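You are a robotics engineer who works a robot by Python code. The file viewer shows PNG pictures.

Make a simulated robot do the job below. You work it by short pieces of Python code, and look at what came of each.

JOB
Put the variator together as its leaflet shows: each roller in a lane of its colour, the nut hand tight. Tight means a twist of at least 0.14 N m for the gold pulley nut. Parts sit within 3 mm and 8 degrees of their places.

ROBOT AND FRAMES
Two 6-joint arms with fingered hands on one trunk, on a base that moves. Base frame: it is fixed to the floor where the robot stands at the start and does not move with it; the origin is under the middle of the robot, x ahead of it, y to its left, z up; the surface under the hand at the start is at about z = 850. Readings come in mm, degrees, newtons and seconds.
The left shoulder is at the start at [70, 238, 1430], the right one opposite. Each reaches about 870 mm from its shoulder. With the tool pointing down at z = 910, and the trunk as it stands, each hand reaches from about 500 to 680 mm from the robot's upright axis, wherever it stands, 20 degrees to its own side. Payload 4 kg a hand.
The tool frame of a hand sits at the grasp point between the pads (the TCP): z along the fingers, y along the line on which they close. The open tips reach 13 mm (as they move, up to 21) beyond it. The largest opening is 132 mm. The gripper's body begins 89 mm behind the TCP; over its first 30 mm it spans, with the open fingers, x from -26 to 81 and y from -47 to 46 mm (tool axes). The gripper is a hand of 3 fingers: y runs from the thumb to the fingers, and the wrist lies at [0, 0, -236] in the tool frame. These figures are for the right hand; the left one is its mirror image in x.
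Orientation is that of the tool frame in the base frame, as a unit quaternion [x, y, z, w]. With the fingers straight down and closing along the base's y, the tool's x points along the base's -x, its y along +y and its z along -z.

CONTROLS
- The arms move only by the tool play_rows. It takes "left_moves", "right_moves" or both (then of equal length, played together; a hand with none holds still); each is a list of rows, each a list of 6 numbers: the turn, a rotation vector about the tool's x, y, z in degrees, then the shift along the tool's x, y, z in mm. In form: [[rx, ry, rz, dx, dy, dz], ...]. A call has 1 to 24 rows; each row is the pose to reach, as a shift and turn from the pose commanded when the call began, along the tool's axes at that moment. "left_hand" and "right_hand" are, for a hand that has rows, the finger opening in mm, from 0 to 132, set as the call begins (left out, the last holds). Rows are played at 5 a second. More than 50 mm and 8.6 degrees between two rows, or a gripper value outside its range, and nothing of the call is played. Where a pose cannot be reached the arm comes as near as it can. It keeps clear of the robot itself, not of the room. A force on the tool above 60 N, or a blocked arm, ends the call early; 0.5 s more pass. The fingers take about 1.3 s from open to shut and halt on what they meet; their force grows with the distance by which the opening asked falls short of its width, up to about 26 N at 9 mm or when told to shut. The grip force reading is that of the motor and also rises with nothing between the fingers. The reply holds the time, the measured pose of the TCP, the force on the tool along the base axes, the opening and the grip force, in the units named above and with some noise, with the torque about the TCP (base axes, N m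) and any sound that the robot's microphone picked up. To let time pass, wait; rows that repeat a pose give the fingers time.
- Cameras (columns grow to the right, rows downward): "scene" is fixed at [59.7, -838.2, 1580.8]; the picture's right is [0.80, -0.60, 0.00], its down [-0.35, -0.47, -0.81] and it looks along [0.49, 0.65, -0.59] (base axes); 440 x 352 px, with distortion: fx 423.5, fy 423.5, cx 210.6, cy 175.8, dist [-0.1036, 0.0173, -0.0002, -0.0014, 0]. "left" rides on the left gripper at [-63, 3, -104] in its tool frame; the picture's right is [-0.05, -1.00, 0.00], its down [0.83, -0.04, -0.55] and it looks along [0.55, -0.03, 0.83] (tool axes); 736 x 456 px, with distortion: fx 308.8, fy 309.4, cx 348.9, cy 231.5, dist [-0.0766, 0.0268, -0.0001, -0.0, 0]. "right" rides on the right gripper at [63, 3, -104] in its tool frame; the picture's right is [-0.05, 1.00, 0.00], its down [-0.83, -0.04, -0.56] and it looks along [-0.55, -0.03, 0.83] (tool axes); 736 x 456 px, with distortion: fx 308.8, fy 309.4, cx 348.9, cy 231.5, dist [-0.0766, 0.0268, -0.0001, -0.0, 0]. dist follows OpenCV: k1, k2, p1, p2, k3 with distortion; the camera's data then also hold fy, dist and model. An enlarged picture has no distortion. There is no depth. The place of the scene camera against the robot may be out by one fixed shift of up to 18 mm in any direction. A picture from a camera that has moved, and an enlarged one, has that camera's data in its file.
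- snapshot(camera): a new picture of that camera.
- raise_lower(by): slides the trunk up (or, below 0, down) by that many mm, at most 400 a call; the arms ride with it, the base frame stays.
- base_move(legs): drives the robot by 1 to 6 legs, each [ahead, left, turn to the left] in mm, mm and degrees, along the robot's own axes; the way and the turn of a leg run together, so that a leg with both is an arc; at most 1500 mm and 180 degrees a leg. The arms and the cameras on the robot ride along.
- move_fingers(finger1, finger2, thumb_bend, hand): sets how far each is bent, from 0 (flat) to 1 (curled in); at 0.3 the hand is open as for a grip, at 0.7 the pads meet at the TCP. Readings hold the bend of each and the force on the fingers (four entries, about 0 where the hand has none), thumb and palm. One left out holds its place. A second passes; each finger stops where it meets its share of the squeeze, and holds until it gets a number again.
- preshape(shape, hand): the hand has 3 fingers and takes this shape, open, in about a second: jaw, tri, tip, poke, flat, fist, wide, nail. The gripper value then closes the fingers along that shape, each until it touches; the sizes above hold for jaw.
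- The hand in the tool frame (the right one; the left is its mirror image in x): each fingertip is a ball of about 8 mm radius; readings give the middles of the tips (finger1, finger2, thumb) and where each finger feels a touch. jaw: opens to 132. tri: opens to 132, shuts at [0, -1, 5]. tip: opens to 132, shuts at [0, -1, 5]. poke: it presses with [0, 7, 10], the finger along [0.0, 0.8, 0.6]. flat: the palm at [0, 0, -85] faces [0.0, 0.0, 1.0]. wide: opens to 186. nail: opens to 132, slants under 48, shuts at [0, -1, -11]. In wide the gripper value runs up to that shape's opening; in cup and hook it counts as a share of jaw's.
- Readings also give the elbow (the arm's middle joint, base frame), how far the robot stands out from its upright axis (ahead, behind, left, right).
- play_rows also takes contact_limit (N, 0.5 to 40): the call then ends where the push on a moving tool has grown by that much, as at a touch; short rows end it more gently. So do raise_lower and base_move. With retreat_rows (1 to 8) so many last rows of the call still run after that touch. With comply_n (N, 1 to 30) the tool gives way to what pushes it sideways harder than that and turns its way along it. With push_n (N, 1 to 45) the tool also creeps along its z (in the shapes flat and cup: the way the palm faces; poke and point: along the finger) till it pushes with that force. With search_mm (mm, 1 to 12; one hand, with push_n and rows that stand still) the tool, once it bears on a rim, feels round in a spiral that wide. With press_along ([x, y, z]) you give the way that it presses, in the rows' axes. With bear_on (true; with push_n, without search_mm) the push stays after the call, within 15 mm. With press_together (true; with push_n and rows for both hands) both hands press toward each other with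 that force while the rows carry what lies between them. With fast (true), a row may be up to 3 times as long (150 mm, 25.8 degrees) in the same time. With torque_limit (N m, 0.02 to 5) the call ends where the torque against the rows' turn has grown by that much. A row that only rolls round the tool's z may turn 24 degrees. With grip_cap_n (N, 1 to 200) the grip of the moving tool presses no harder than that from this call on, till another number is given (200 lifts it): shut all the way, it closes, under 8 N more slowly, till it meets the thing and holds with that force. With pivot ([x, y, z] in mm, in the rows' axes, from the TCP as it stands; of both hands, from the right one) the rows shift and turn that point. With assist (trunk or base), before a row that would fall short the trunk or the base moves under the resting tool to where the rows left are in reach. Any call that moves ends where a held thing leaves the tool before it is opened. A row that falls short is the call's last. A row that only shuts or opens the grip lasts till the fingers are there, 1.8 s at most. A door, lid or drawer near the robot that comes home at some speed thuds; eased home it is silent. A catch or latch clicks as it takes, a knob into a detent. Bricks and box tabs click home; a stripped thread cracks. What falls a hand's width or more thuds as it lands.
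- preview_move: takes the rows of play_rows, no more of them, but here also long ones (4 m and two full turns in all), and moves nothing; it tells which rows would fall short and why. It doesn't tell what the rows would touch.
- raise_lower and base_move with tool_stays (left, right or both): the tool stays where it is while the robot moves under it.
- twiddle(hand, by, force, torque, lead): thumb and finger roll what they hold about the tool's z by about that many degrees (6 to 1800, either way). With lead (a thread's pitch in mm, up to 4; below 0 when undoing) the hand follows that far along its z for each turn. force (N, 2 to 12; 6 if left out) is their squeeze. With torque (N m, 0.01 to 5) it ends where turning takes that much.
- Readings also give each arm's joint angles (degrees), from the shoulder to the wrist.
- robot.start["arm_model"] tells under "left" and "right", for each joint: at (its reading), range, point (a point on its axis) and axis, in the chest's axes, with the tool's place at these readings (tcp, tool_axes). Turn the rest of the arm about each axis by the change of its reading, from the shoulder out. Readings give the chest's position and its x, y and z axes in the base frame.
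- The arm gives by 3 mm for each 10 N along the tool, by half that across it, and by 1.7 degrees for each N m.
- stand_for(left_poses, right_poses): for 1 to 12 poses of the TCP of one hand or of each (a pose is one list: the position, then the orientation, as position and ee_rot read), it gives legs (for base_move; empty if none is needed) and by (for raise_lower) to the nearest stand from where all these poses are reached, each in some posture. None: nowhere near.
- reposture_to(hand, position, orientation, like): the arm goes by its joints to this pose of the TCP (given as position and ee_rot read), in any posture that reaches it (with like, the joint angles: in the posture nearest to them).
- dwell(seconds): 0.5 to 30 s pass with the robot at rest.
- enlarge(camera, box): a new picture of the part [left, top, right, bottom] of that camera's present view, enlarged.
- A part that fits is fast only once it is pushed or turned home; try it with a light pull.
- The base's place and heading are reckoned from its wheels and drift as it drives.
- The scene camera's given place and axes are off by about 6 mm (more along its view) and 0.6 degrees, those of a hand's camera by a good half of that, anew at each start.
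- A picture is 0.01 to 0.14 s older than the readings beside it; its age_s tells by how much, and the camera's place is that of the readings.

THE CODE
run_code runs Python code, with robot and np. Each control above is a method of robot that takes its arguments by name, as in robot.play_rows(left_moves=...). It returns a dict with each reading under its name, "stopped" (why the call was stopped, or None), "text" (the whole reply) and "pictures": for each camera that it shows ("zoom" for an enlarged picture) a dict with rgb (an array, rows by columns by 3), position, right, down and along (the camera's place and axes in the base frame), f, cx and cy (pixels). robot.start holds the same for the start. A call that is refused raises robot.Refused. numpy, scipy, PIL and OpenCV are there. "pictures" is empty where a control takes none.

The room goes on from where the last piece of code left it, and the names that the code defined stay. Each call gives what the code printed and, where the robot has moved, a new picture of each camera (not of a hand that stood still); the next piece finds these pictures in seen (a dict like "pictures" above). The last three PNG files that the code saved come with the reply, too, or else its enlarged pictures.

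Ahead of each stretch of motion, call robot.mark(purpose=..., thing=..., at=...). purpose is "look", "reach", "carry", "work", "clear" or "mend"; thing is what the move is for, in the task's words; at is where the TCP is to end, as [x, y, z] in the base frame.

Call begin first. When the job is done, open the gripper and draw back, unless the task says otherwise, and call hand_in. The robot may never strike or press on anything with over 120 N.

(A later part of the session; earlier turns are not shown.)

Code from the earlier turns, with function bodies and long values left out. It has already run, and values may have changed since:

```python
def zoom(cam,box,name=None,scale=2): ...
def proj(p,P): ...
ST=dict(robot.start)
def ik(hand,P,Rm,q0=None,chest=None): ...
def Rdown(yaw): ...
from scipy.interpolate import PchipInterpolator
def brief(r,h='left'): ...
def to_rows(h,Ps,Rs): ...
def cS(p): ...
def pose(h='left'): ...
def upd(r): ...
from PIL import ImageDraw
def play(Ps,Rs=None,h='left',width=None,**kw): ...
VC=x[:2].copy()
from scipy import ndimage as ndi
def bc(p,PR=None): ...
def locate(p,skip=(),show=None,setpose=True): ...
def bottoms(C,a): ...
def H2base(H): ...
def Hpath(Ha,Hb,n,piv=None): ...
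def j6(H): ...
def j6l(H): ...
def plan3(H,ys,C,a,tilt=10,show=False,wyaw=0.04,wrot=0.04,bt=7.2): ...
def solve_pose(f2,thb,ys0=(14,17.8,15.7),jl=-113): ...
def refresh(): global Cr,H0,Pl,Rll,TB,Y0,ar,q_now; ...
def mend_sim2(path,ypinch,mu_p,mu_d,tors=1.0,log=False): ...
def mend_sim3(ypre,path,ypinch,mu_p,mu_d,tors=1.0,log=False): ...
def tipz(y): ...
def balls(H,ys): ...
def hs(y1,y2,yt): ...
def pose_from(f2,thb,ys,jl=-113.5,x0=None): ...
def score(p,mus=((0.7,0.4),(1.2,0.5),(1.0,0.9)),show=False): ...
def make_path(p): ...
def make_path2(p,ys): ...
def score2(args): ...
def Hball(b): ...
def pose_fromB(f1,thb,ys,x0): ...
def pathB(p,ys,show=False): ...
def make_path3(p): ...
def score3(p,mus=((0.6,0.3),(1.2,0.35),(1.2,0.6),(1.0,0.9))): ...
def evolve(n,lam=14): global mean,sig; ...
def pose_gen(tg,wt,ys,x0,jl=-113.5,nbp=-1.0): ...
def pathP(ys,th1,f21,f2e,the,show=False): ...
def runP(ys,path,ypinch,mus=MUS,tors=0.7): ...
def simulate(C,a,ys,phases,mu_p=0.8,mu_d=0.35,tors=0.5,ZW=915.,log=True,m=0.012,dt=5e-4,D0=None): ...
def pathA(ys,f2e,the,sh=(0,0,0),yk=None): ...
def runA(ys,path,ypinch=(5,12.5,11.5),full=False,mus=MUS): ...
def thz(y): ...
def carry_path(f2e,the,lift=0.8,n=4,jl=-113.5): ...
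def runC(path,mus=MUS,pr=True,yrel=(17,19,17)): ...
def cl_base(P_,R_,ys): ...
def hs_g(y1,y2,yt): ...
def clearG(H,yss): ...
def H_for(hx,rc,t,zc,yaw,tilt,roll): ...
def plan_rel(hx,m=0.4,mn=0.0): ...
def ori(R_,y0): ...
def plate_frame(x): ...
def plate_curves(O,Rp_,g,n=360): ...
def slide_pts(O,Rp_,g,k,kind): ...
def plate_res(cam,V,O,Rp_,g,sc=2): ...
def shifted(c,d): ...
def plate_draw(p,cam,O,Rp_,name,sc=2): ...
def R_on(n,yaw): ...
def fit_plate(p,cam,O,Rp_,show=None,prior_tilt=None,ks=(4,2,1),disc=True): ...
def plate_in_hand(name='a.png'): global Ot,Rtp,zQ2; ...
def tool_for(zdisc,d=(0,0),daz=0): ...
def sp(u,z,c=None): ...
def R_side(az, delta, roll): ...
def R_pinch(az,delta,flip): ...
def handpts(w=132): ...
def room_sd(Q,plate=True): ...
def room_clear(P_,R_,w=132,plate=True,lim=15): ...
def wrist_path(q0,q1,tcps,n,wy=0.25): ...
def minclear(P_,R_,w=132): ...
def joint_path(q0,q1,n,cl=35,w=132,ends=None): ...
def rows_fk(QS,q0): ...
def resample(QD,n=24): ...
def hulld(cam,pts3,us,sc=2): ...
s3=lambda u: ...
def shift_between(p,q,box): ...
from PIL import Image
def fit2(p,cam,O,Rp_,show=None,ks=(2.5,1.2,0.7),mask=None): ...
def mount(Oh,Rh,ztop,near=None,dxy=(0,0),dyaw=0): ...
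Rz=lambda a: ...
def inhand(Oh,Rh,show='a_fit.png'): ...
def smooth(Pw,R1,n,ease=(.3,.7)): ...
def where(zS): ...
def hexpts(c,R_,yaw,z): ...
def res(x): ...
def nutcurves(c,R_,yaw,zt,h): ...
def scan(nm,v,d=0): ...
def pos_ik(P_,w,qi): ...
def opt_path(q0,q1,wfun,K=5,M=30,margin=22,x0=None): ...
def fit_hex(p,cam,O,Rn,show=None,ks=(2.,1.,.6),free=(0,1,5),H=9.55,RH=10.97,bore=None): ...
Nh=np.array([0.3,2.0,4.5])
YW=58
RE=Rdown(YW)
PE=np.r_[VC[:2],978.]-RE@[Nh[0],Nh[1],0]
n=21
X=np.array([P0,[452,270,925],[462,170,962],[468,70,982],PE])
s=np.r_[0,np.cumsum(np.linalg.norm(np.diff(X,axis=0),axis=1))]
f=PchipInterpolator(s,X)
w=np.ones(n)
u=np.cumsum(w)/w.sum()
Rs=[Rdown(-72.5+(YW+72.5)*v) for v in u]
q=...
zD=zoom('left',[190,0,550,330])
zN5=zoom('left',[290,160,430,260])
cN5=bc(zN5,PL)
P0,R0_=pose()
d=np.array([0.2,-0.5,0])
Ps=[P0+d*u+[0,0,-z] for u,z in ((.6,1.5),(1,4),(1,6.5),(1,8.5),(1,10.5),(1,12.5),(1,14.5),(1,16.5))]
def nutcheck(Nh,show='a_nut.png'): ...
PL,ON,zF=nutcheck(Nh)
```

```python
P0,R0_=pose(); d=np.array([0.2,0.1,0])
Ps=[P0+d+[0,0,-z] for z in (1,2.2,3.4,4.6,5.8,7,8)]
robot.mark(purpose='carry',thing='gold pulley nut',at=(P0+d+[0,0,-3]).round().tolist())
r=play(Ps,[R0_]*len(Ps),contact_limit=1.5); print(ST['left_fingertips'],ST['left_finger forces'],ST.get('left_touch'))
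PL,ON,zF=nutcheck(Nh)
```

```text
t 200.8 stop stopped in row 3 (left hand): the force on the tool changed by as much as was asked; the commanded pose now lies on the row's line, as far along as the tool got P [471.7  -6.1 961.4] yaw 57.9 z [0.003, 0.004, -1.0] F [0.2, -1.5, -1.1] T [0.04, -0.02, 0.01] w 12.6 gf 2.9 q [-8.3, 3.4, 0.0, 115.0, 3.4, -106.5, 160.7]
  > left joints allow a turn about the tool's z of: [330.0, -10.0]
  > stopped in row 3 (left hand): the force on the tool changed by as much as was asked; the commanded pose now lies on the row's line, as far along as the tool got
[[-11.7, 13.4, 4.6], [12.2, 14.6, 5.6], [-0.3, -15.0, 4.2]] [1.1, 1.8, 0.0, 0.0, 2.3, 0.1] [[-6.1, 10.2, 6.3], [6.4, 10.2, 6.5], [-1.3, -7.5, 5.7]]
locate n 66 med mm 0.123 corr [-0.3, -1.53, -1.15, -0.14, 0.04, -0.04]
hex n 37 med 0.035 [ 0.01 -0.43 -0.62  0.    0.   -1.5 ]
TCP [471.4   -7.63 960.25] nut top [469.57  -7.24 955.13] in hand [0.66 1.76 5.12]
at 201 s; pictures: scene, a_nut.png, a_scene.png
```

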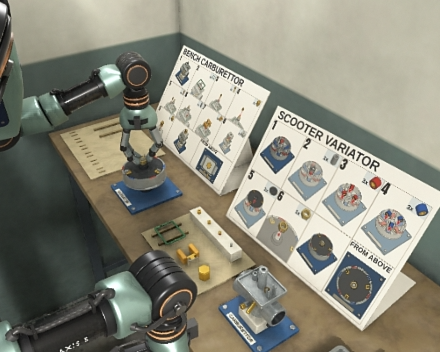

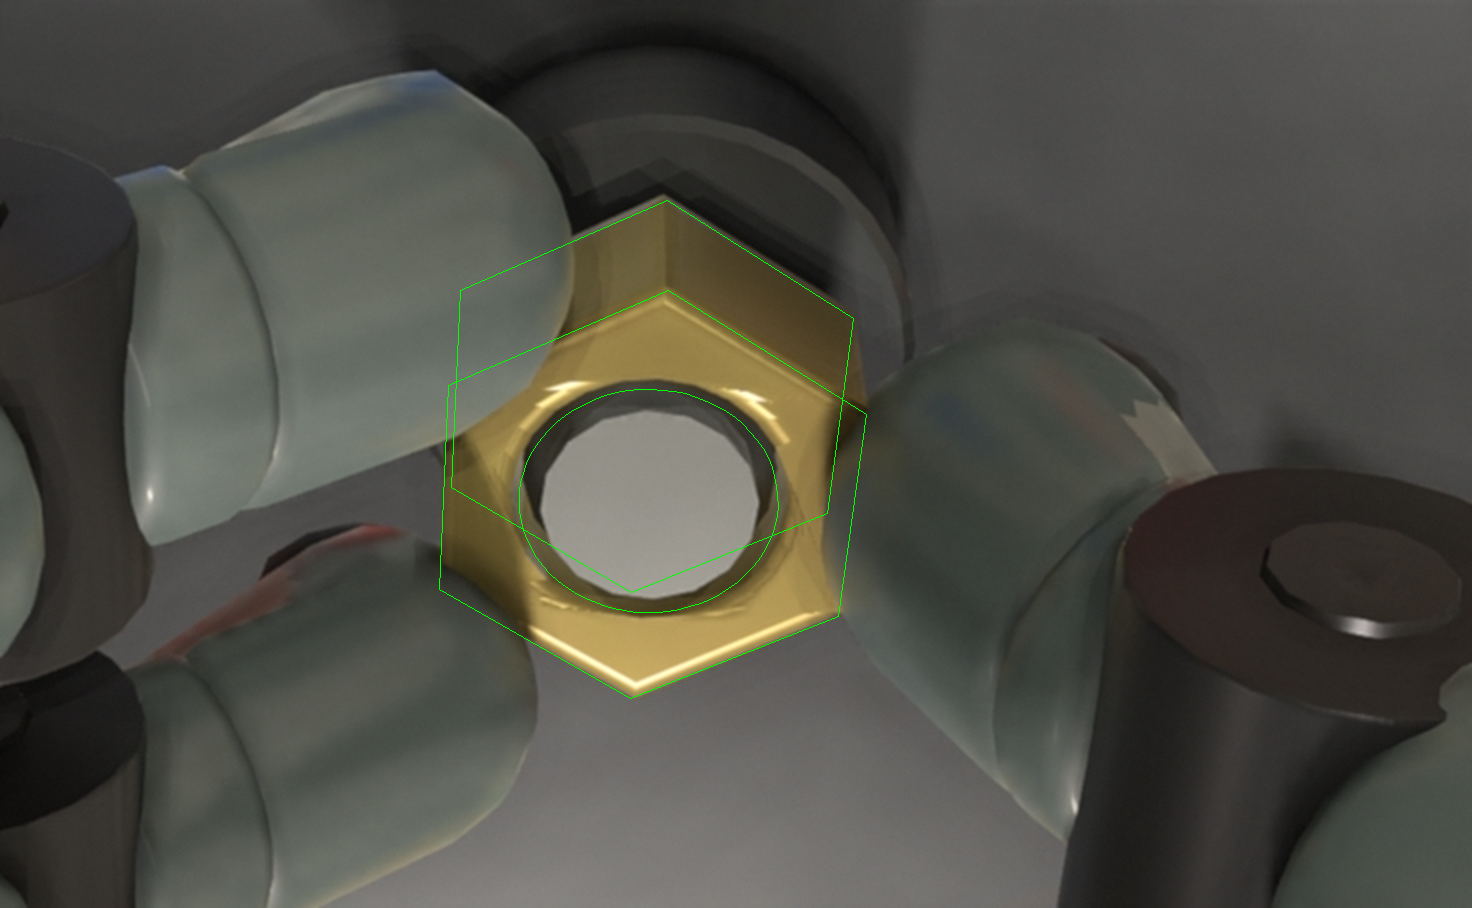

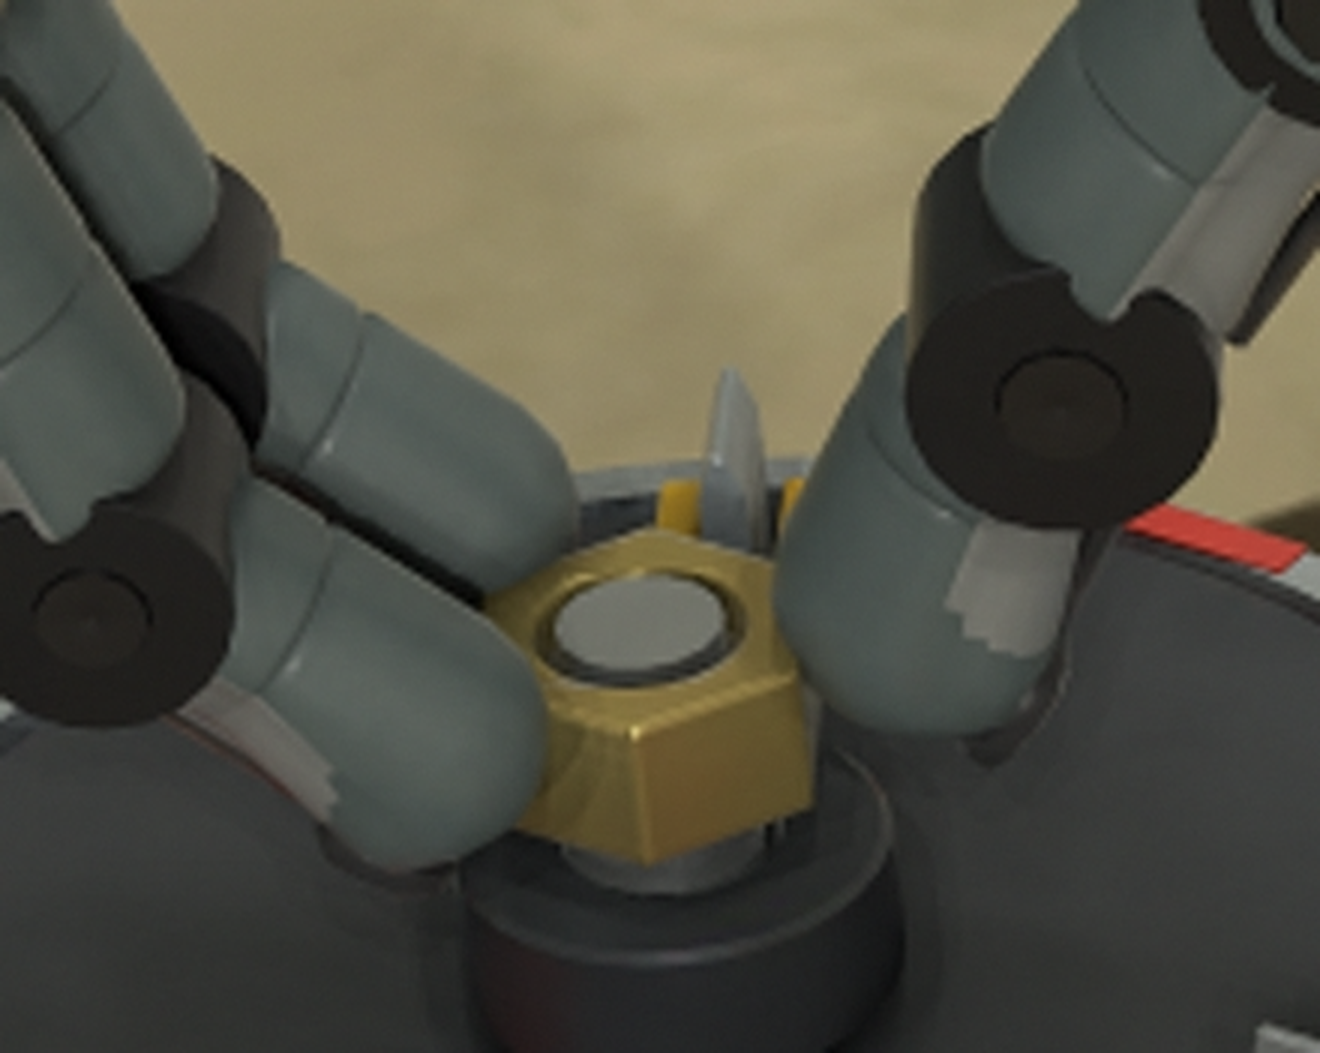

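```python
def stroke(total,extra=0.,piv=(0.4,1.8,0),step=22.,lead=1.75,**kw):
    n=int(np.ceil(abs(total)/step+1)); w=np.ones(n); w[0]=w[-1]=.5; a=np.cumsum(w)/w.sum()*total
    rows=[[0,0,float(v),0,0,float(lead*v/360+extra*min(1,abs(v)/90))] for v in a]
    r=upd(robot.play_rows(left_moves=rows,pivot=list(piv),**kw)); brief(r); print(ST['left_fingertips'],ST['left_finger forces'],ST.get('left_touch')); return r
robot.mark(purpose='work',thing='gold pulley nut',at=[470,-7,958])
try:
    r=stroke(300,extra=1.2,grip_cap_n=6,torque_limit=0.15)
    PL,ON,zF=nutcheck(Nh)
except robot.Refused as e: print('refused',e)
```

```text
t 204.2 stop None P [471.3  -5.5 959.9] yaw 118.0 z [-0.001, -0.002, -1.0] F [-0.4, -1.0, 1.8] T [-0.02, 0.0, 0.03] w 12.6 gf 5.5 q [-8.4, 4.1, 0.0, 114.8, 4.4, -106.3, -138.7]
  > left joints allow a turn about the tool's z of: [30.0, -310.0]
[[-11.7, 13.4, 4.6], [12.2, 13.3, 5.1], [-0.4, -14.1, 2.2]] [2.6, 4.4, 0.0, 0.0, 4.5, 0.0] [[-5.7, 9.2, 5.7], [6.3, 10.3, 5.9], [-0.3, -7.6, 6.2]]
locate n 68 med mm 0.111 corr [0.62, -0.3, -1.11, 0.02, -0.06, 0.09]
hex n 33 med 0.055 [-0.34  0.3   0.44  0.    0.    1.07]
TCP [471.92  -5.8  958.79] nut top [469.95  -6.71 954.73] in hand [-0.12  2.16  4.06]
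at 204 s; pictures: scene, left, a_nut.png, a_scene.png
```

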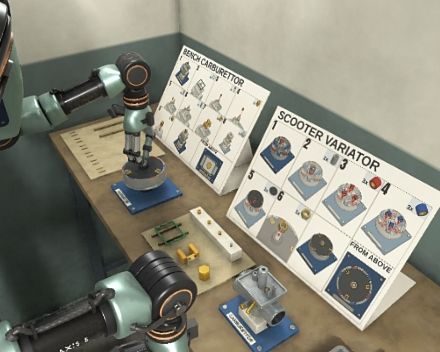

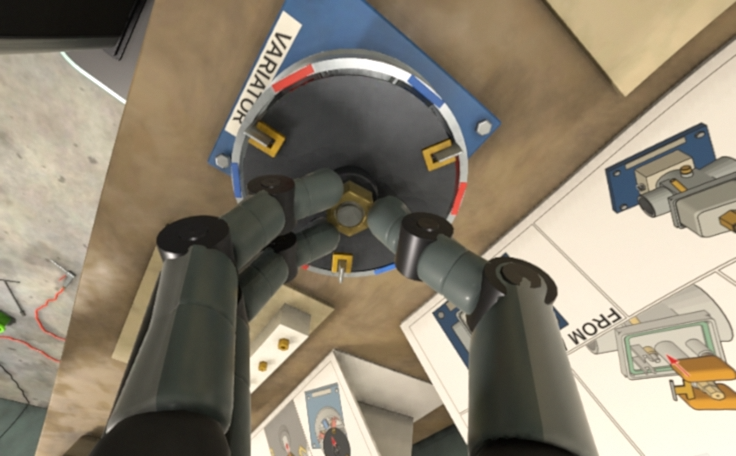

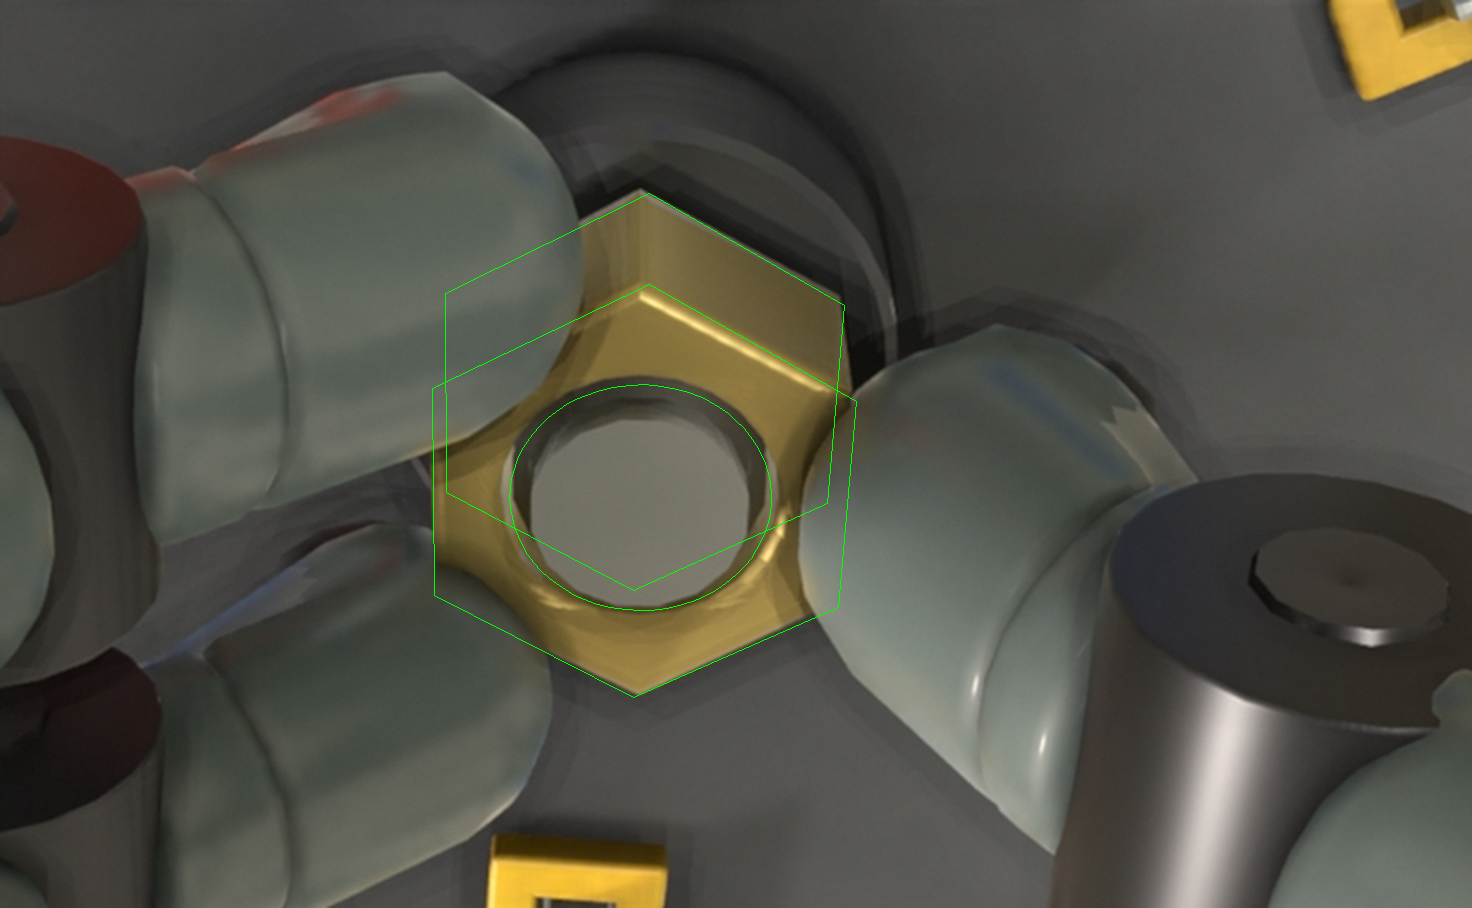

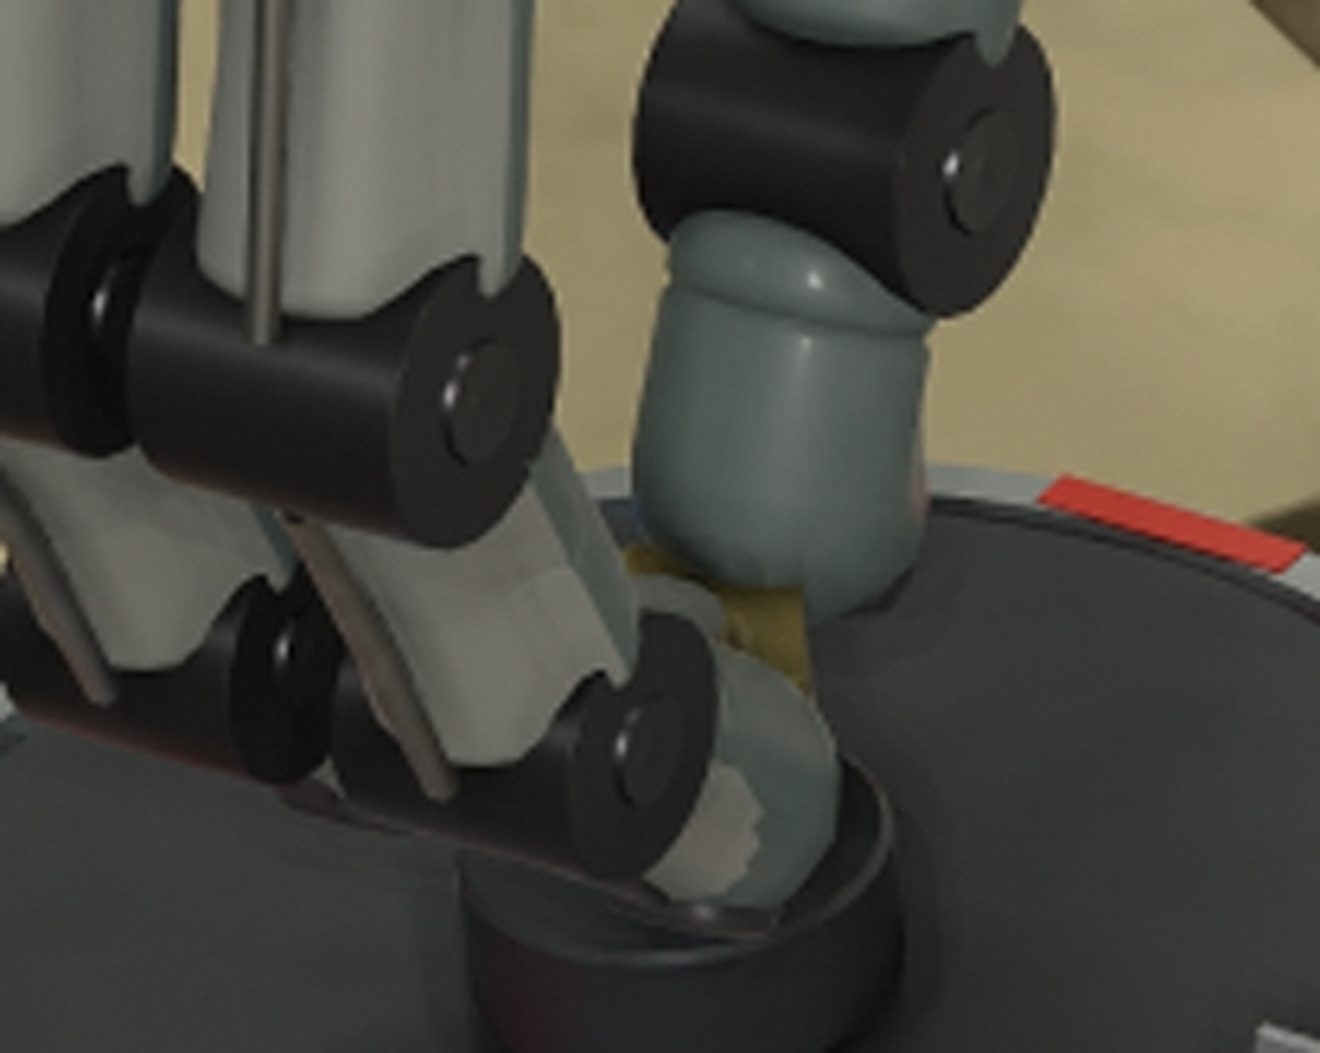

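```python
def back(total=300,dz=0.,dxy=(0,0),piv=(0.,2.0,0),w=27,step=23.):
    n=int(np.ceil(abs(total)/step+1)); ww=np.ones(n); ww[0]=.3; ww[-1]=.5; u=np.cumsum(ww)/ww.sum()
    rows=[[0,0,float(-total*v),float(dxy[0]*v),float(dxy[1]*v),float(dz*v)] for v in u]
    r=upd(robot.play_rows(left_moves=rows,pivot=list(piv),left_hand=float(w))); brief(r); return r
def gstroke(total,piv=(0.2,2.0,0),step=22.,lead=1.6,**kw):
    n=int(np.ceil(abs(total)/step+1)); w=np.ones(n); w[0]=w[-1]=.5; a=np.cumsum(w)/w.sum()*total
    rows=[[0.]*6]+[[0,0,float(v),0,0,float(lead*v/360)] for v in a]
    r=upd(robot.play_rows(left_moves=rows,pivot=list(piv),left_hand=0.,**kw)); brief(r); print(ST['left_fingertips'],ST['left_finger forces'],ST.get('left_touch')); return r
robot.mark(purpose='work',thing='gold pulley nut',at=[471,-8,956])
r=back(300,dz=2.0)
PL,ON,zF=nutcheck(np.array([0,2,2.5]))
```

```text
t 207.7 stop None P [472.2  -7.5 955.7] yaw 58.3 z [-0.0, 0.004, -1.0] F [-1.2, -0.2, 0.9] T [0.0, 0.02, -0.01] w 28.2 gf 0.1 q [-8.4, 3.2, 0.0, 114.1, 3.1, -105.6, 160.9]
  > left joints allow a turn about the tool's z of: [330.0, -10.0]
locate n 54 med mm 0.098 corr [0.07, 0.55, 0.74, -0.91, -0.14, 0.07]
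hex n 56 med 0.059 [-0.39 -0.25  2.15  0.    0.    9.84]
TCP [472.27  -6.95 956.44] nut top [470.18  -6.18 956.07] in hand [0.43 2.19 0.35]
at 208 s; pictures: scene, left, a_nut.png, a_scene.png
```

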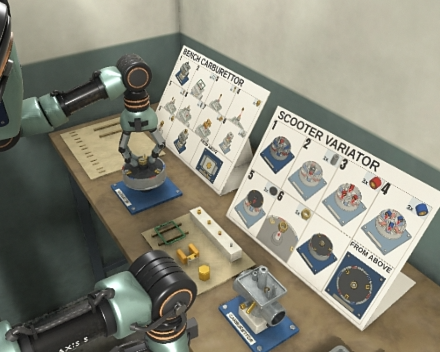

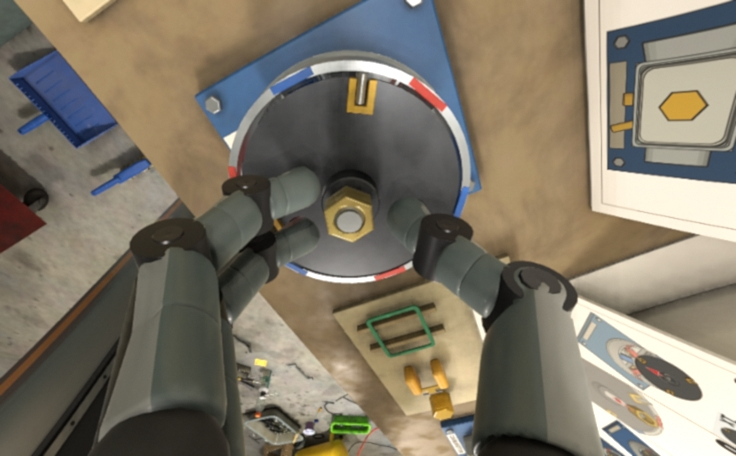

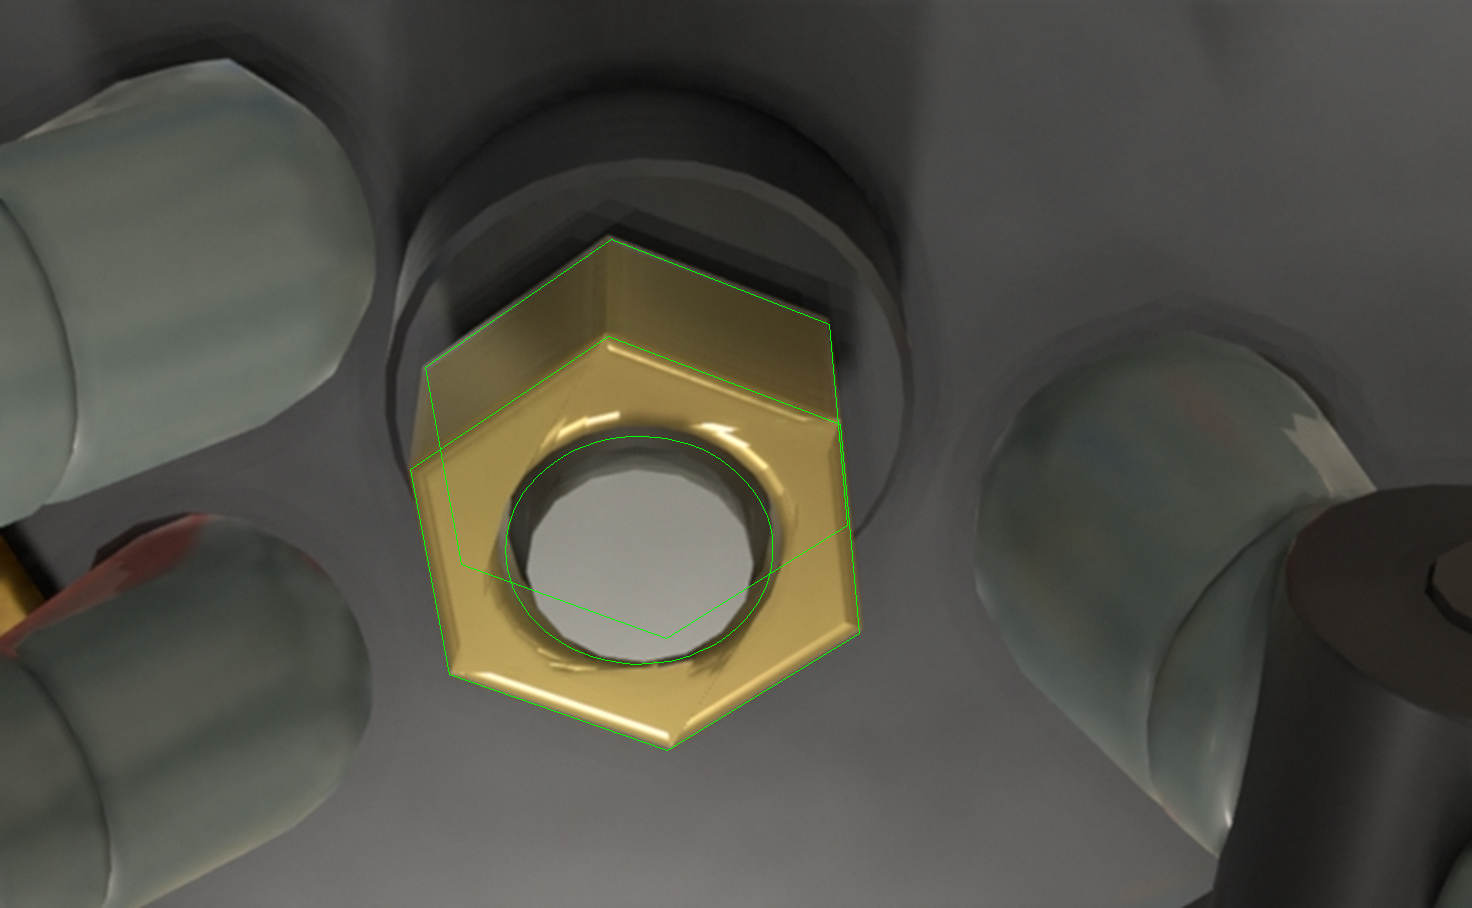

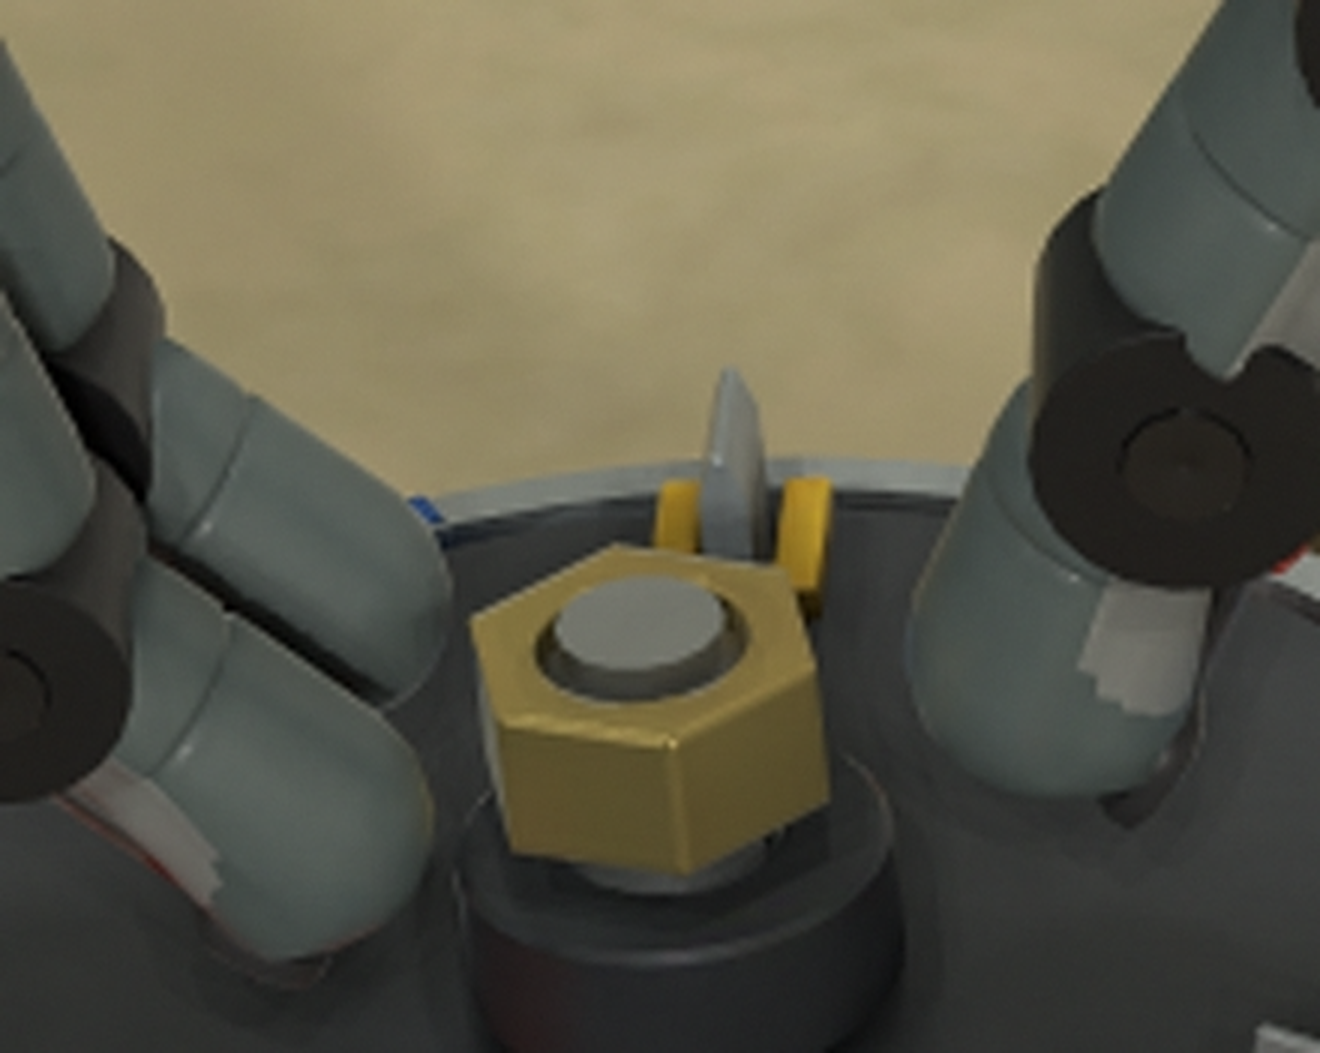

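```python
def back(total=300,dz=0.,dxy=(0,0),piv=(0.,2.0,0),w=27,step=23.):
    n=int(np.ceil(abs(total)/step+1)); ww=np.ones(n); ww[0]=.4; ww[-1]=.5; u=np.cumsum(ww)/ww.sum()
    rows=[[0.]*6]+[[0,0,float(-total*v),float(dxy[0]*v),float(dxy[1]*v),float(dz*v)] for v in u]
    r=upd(robot.play_rows(left_moves=rows,pivot=list(piv),left_hand=float(w))); brief(r); return r
def nutz(zF,z0,show=None):
    best=None
    O_,R_=fit_hex(zF,cS(zF),np.r_[VC[:2],z0],pose()[1]@np.diag([1.,-1,-1]),show=show,ks=(1.5,1,.6),free=(2,5)); print('nut top by scene',O_[2].round(2)); return O_[2]
zn=nutz(zF,954.)
robot.mark(purpose='work',thing='gold pulley nut',at=[471,-7,955])
r=gstroke(300,lead=1.25,grip_cap_n=8,torque_limit=0.09)
if r['stopped'] is None:
    r=back(300)
    PL,ON,zF=nutcheck(np.array([0,2,2.])); zn=nutz(zF,zn-1.)
```

```text
hex n 25 med 0.148 [ 0.    0.   -0.28  0.    0.    1.07]
nut top by scene 953.72
t 212.0 stop None P [471.7  -5.3 956. ] yaw 117.9 z [0.0, -0.0, -1.0] F [-0.2, 0.6, -0.3] T [0.0, -0.02, 0.0] w 12.7 gf 5.6 q [-8.5, 4.0, 0.0, 114.0, 4.2, -105.5, -139.1]
  > left joints allow a turn about the tool's z of: [30.0, -310.0]
[[-12.1, 12.0, 4.7], [11.7, 15.0, 5.2], [-0.6, -14.6, 4.0]] [2.6, 3.3, 0.1, 0.0, 4.9, 0.0] [[-7.8, 7.5, 4.3], [9.0, 9.1, 5.1], [3.6, -7.7, 3.7]]
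t 216.5 stop None P [471.9  -8.1 955.9] yaw 58.3 z [0.003, 0.002, -1.0] F [1.0, 0.9, -0.4] T [-0.02, -0.02, 0.02] w 25.6 gf 0.0 q [-8.6, 3.1, 0.0, 114.2, 3.1, -105.4, 160.8]
  > left joints allow a turn about the tool's z of: [330.0, -10.0]
locate n 61 med mm 0.171 corr [-0.83, 0.46, -0.76, -1.28, -0.03, 0.2]
hex n 52 med 0.02 [ 0.26 -0.29  0.32  0.    0.   20.71]
TCP [471.07  -7.64 955.14] nut top [469.63  -6.93 953.43] in hand [0.11 1.62 1.69]
hex n 29 med 0.198 [ 0.    0.   -0.01  0.    0.    4.8 ]
nut top by scene 952.71
at 216 s; pictures: scene, a_nut.png, a_scene.png
```

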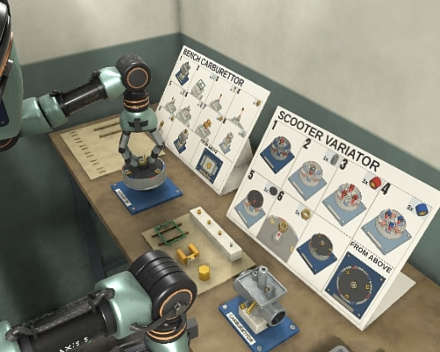

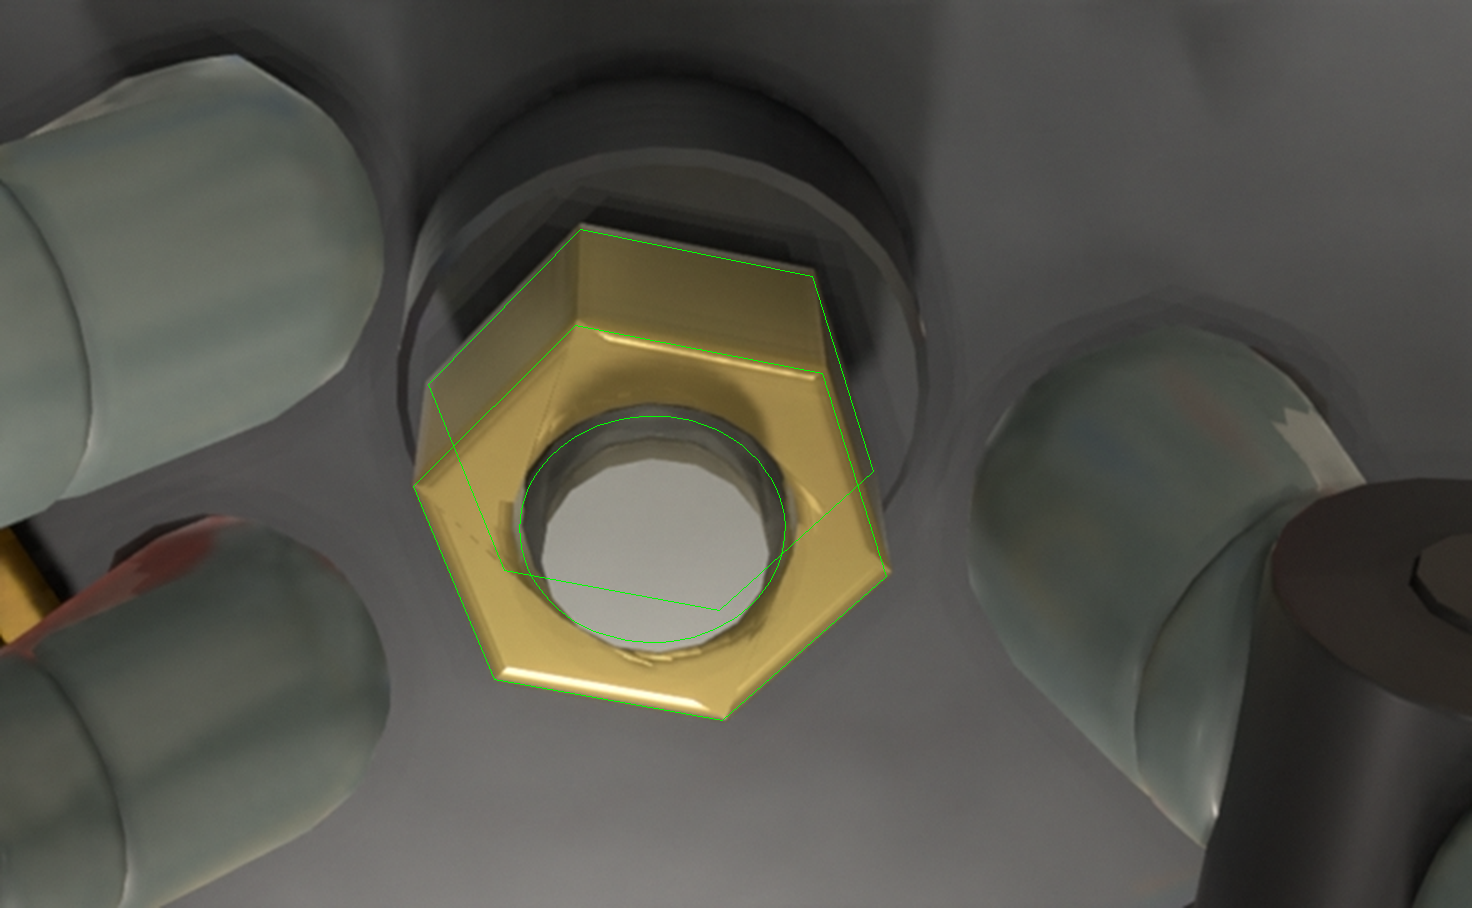

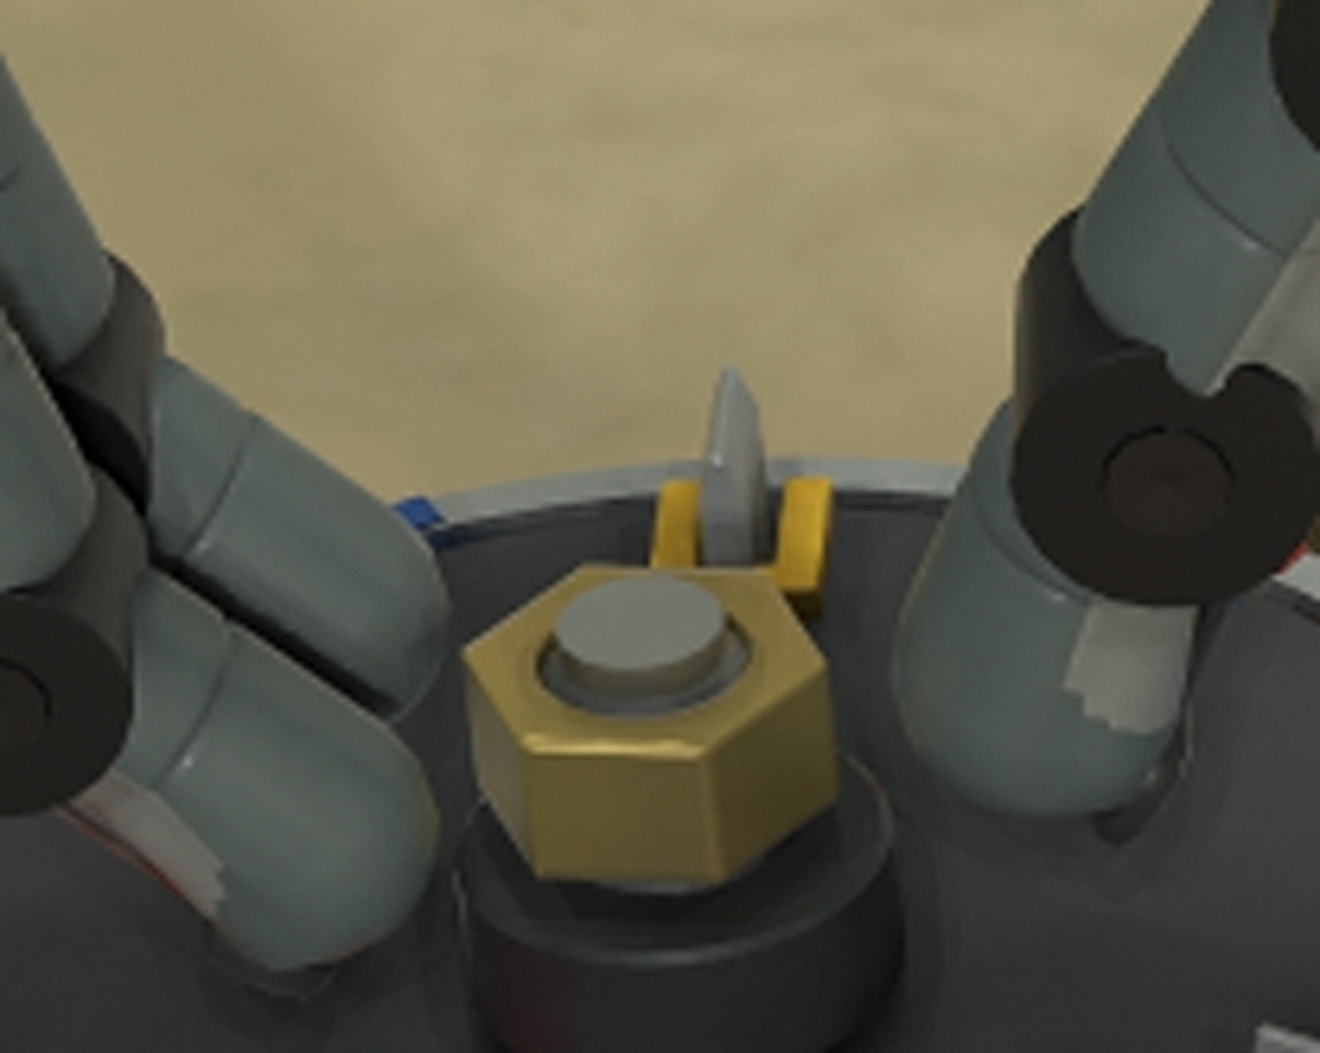

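```python
def nutyaw(Nh=np.array([0,1.8,2.]),show='a_nut.png'):
    z=zoom('left',[290,160,430,260]); c=bc(z); P,Rm=pose(); best=None
    im=ndi.gaussian_filter(z['rgb'].astype(float),(1,1,0)); Y=(im[...,0]+im[...,1]-2*im[...,2])/(im.sum(2)+20)
    from scipy.spatial import ConvexHull
    V=np.vstack([hexpts((0,0),10.97,0,0.),hexpts((0,0),10.97,0,-9.55)]); Rn0=Rm@np.diag([1.,-1,-1]); sc=[]
    for a in range(-30,30,3):
        for dx in (-1,0,1):
            for dy in (-.7,0,.7):
                uv=proj(c,P+Rm@(Nh+[dx,dy,0])+V@(Rn0@Rz(a)).T); m=Image.new('L',(Y.shape[1],Y.shape[0])); ImageDraw.Draw(m).polygon([tuple(u) for u in uv[ConvexHull(uv).vertices]],fill=1)
                sc.append(((np.array(m)*np.clip((Y-.13)*8,-.5,1)).sum(),a,dx,dy))
    _,a,dx,dy=max(sc)
    O_,R_=fit_hex(z,c,P+Rm@(Nh+[dx,dy,0]),Rn0@Rz(a),show=show,ks=(1,.6),free=(0,1,5)); Rr=Rn0.T@R_; lag=(np.degrees(np.arctan2(Rr[1,0],Rr[0,0]))+30)%60-30
    print('lag',round(lag,1),'in hand',(Rm.T@(O_-P)).round(2)); return lag,Rm.T@(O_-P)
robot.mark(purpose='work',thing='gold pulley nut',at=[471,-7,954])
r=gstroke(320,piv=(0.1,1.8,0),lead=1.45,grip_cap_n=8,torque_limit=0.09)
lag,Nn=nutyaw()
```

```text
t 221.2 stop None P [471.8  -5.9 954. ] yaw 98.0 z [-0.001, -0.002, -1.0] F [0.8, -1.8, 1.5] T [-0.01, 0.06, 0.04] w 11.9 gf 8.0 q [-8.4, 4.0, 0.0, 113.8, 4.3, -105.3, -159.0]
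  > left joints allow a turn about the tool's z of: [10.0, -330.0]
[[-12.1, 13.0, 4.9], [11.9, 13.5, 6.3], [0.5, -14.8, 4.4]] [7.0, 5.3, 0.0, 0.1, 8.6, 0.1] [[-7.8, 9.2, 8.6], [7.9, 9.1, 6.6], [2.2, -8.8, 3.1]]
hex n 34 med 0.064 [0.1  0.45 0.   0.   0.   0.82]
lag 21.8 in hand [0.56 2.34 2.  ]
at 221 s; pictures: scene, left, a_nut.png
```

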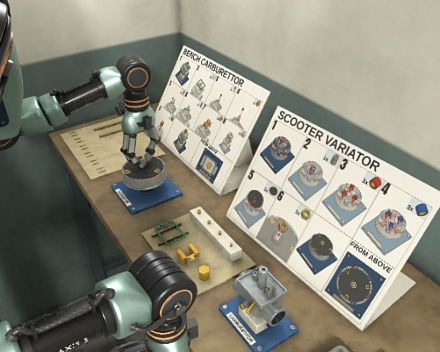

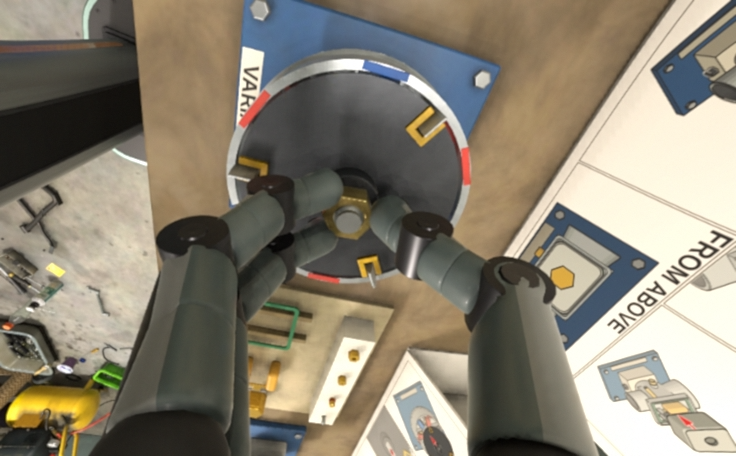

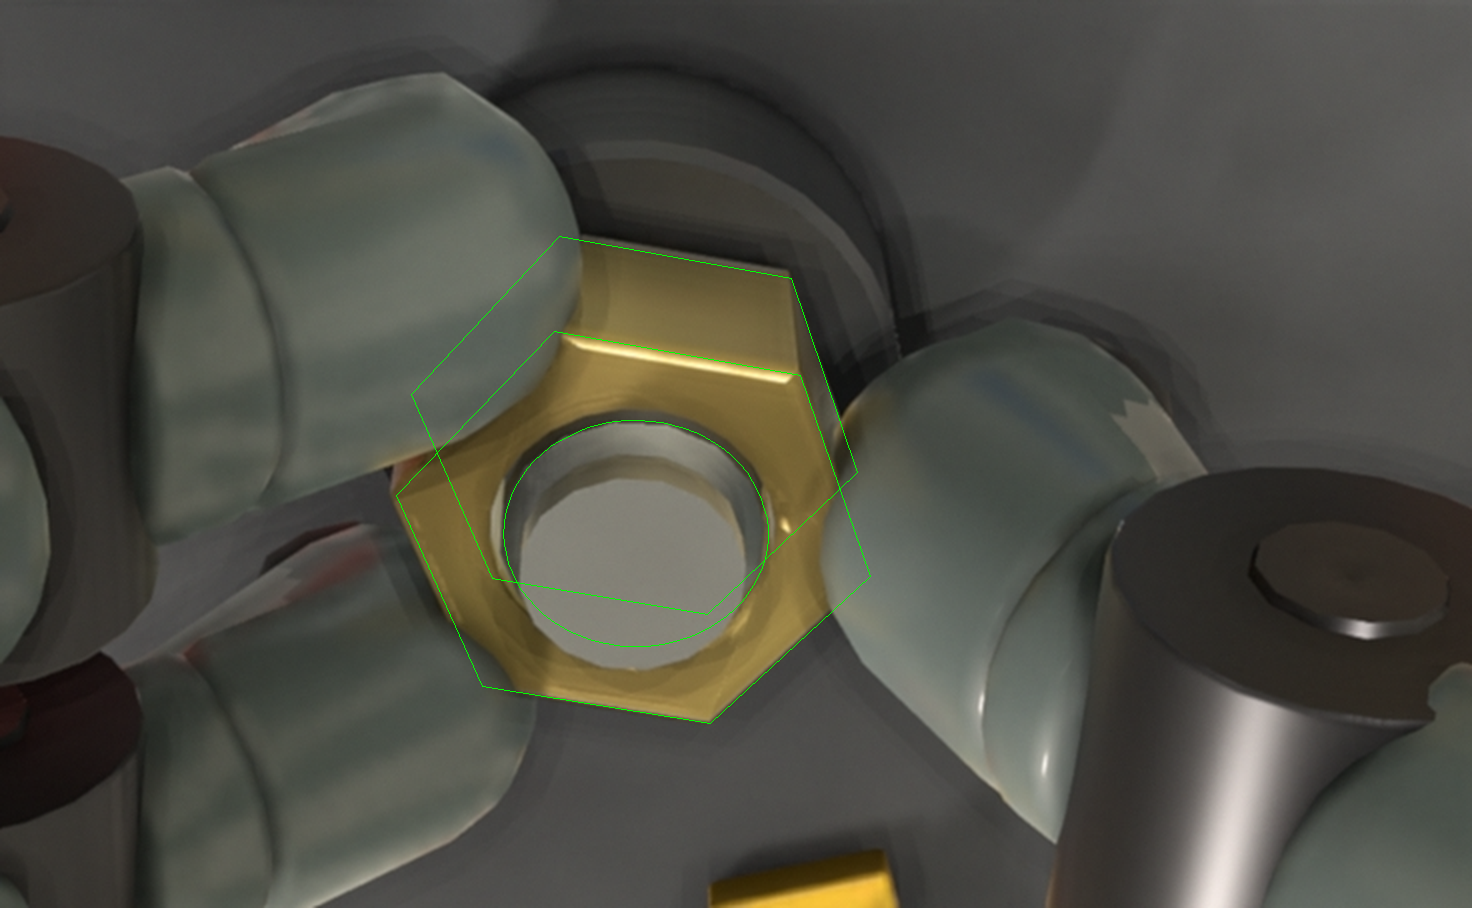

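```python
r=back(300+lag,dz=-0.6,piv=(0.4,2.2,0))
PL,ON,zF=nutcheck(np.array([0,2,2.5])); zn=nutz(zF,951.4,show='a_nutS.png')
```

```text
t 225.6 stop None P [472.5  -8.  954.6] yaw 60.3 z [-0.002, -0.001, -1.0] F [0.3, -0.1, 0.0] T [0.03, 0.02, 0.01] w 25.3 gf 0.1 q [-8.3, 3.4, 0.0, 113.8, 3.6, -105.4, 163.0]
  > left joints allow a turn about the tool's z of: [330.0, -10.0]
locate n 58 med mm 0.132 corr [-0.45, 0.34, -1.16, -0.43, -0.04, 0.0]
hex n 56 med 0.052 [-0.53 -0.3   1.15  0.    0.    0.2 ]
TCP [472.05  -7.66 953.44] nut top [469.78  -6.99 952.09] in hand [0.54 2.31 1.35]
hex n 28 med 0.225 [ 0.    0.   -0.19  0.    0.   -5.8 ]
nut top by scene 951.21
at 226 s; pictures: scene, left, a_nut.png, a_scene.png, a_nutS.png
```

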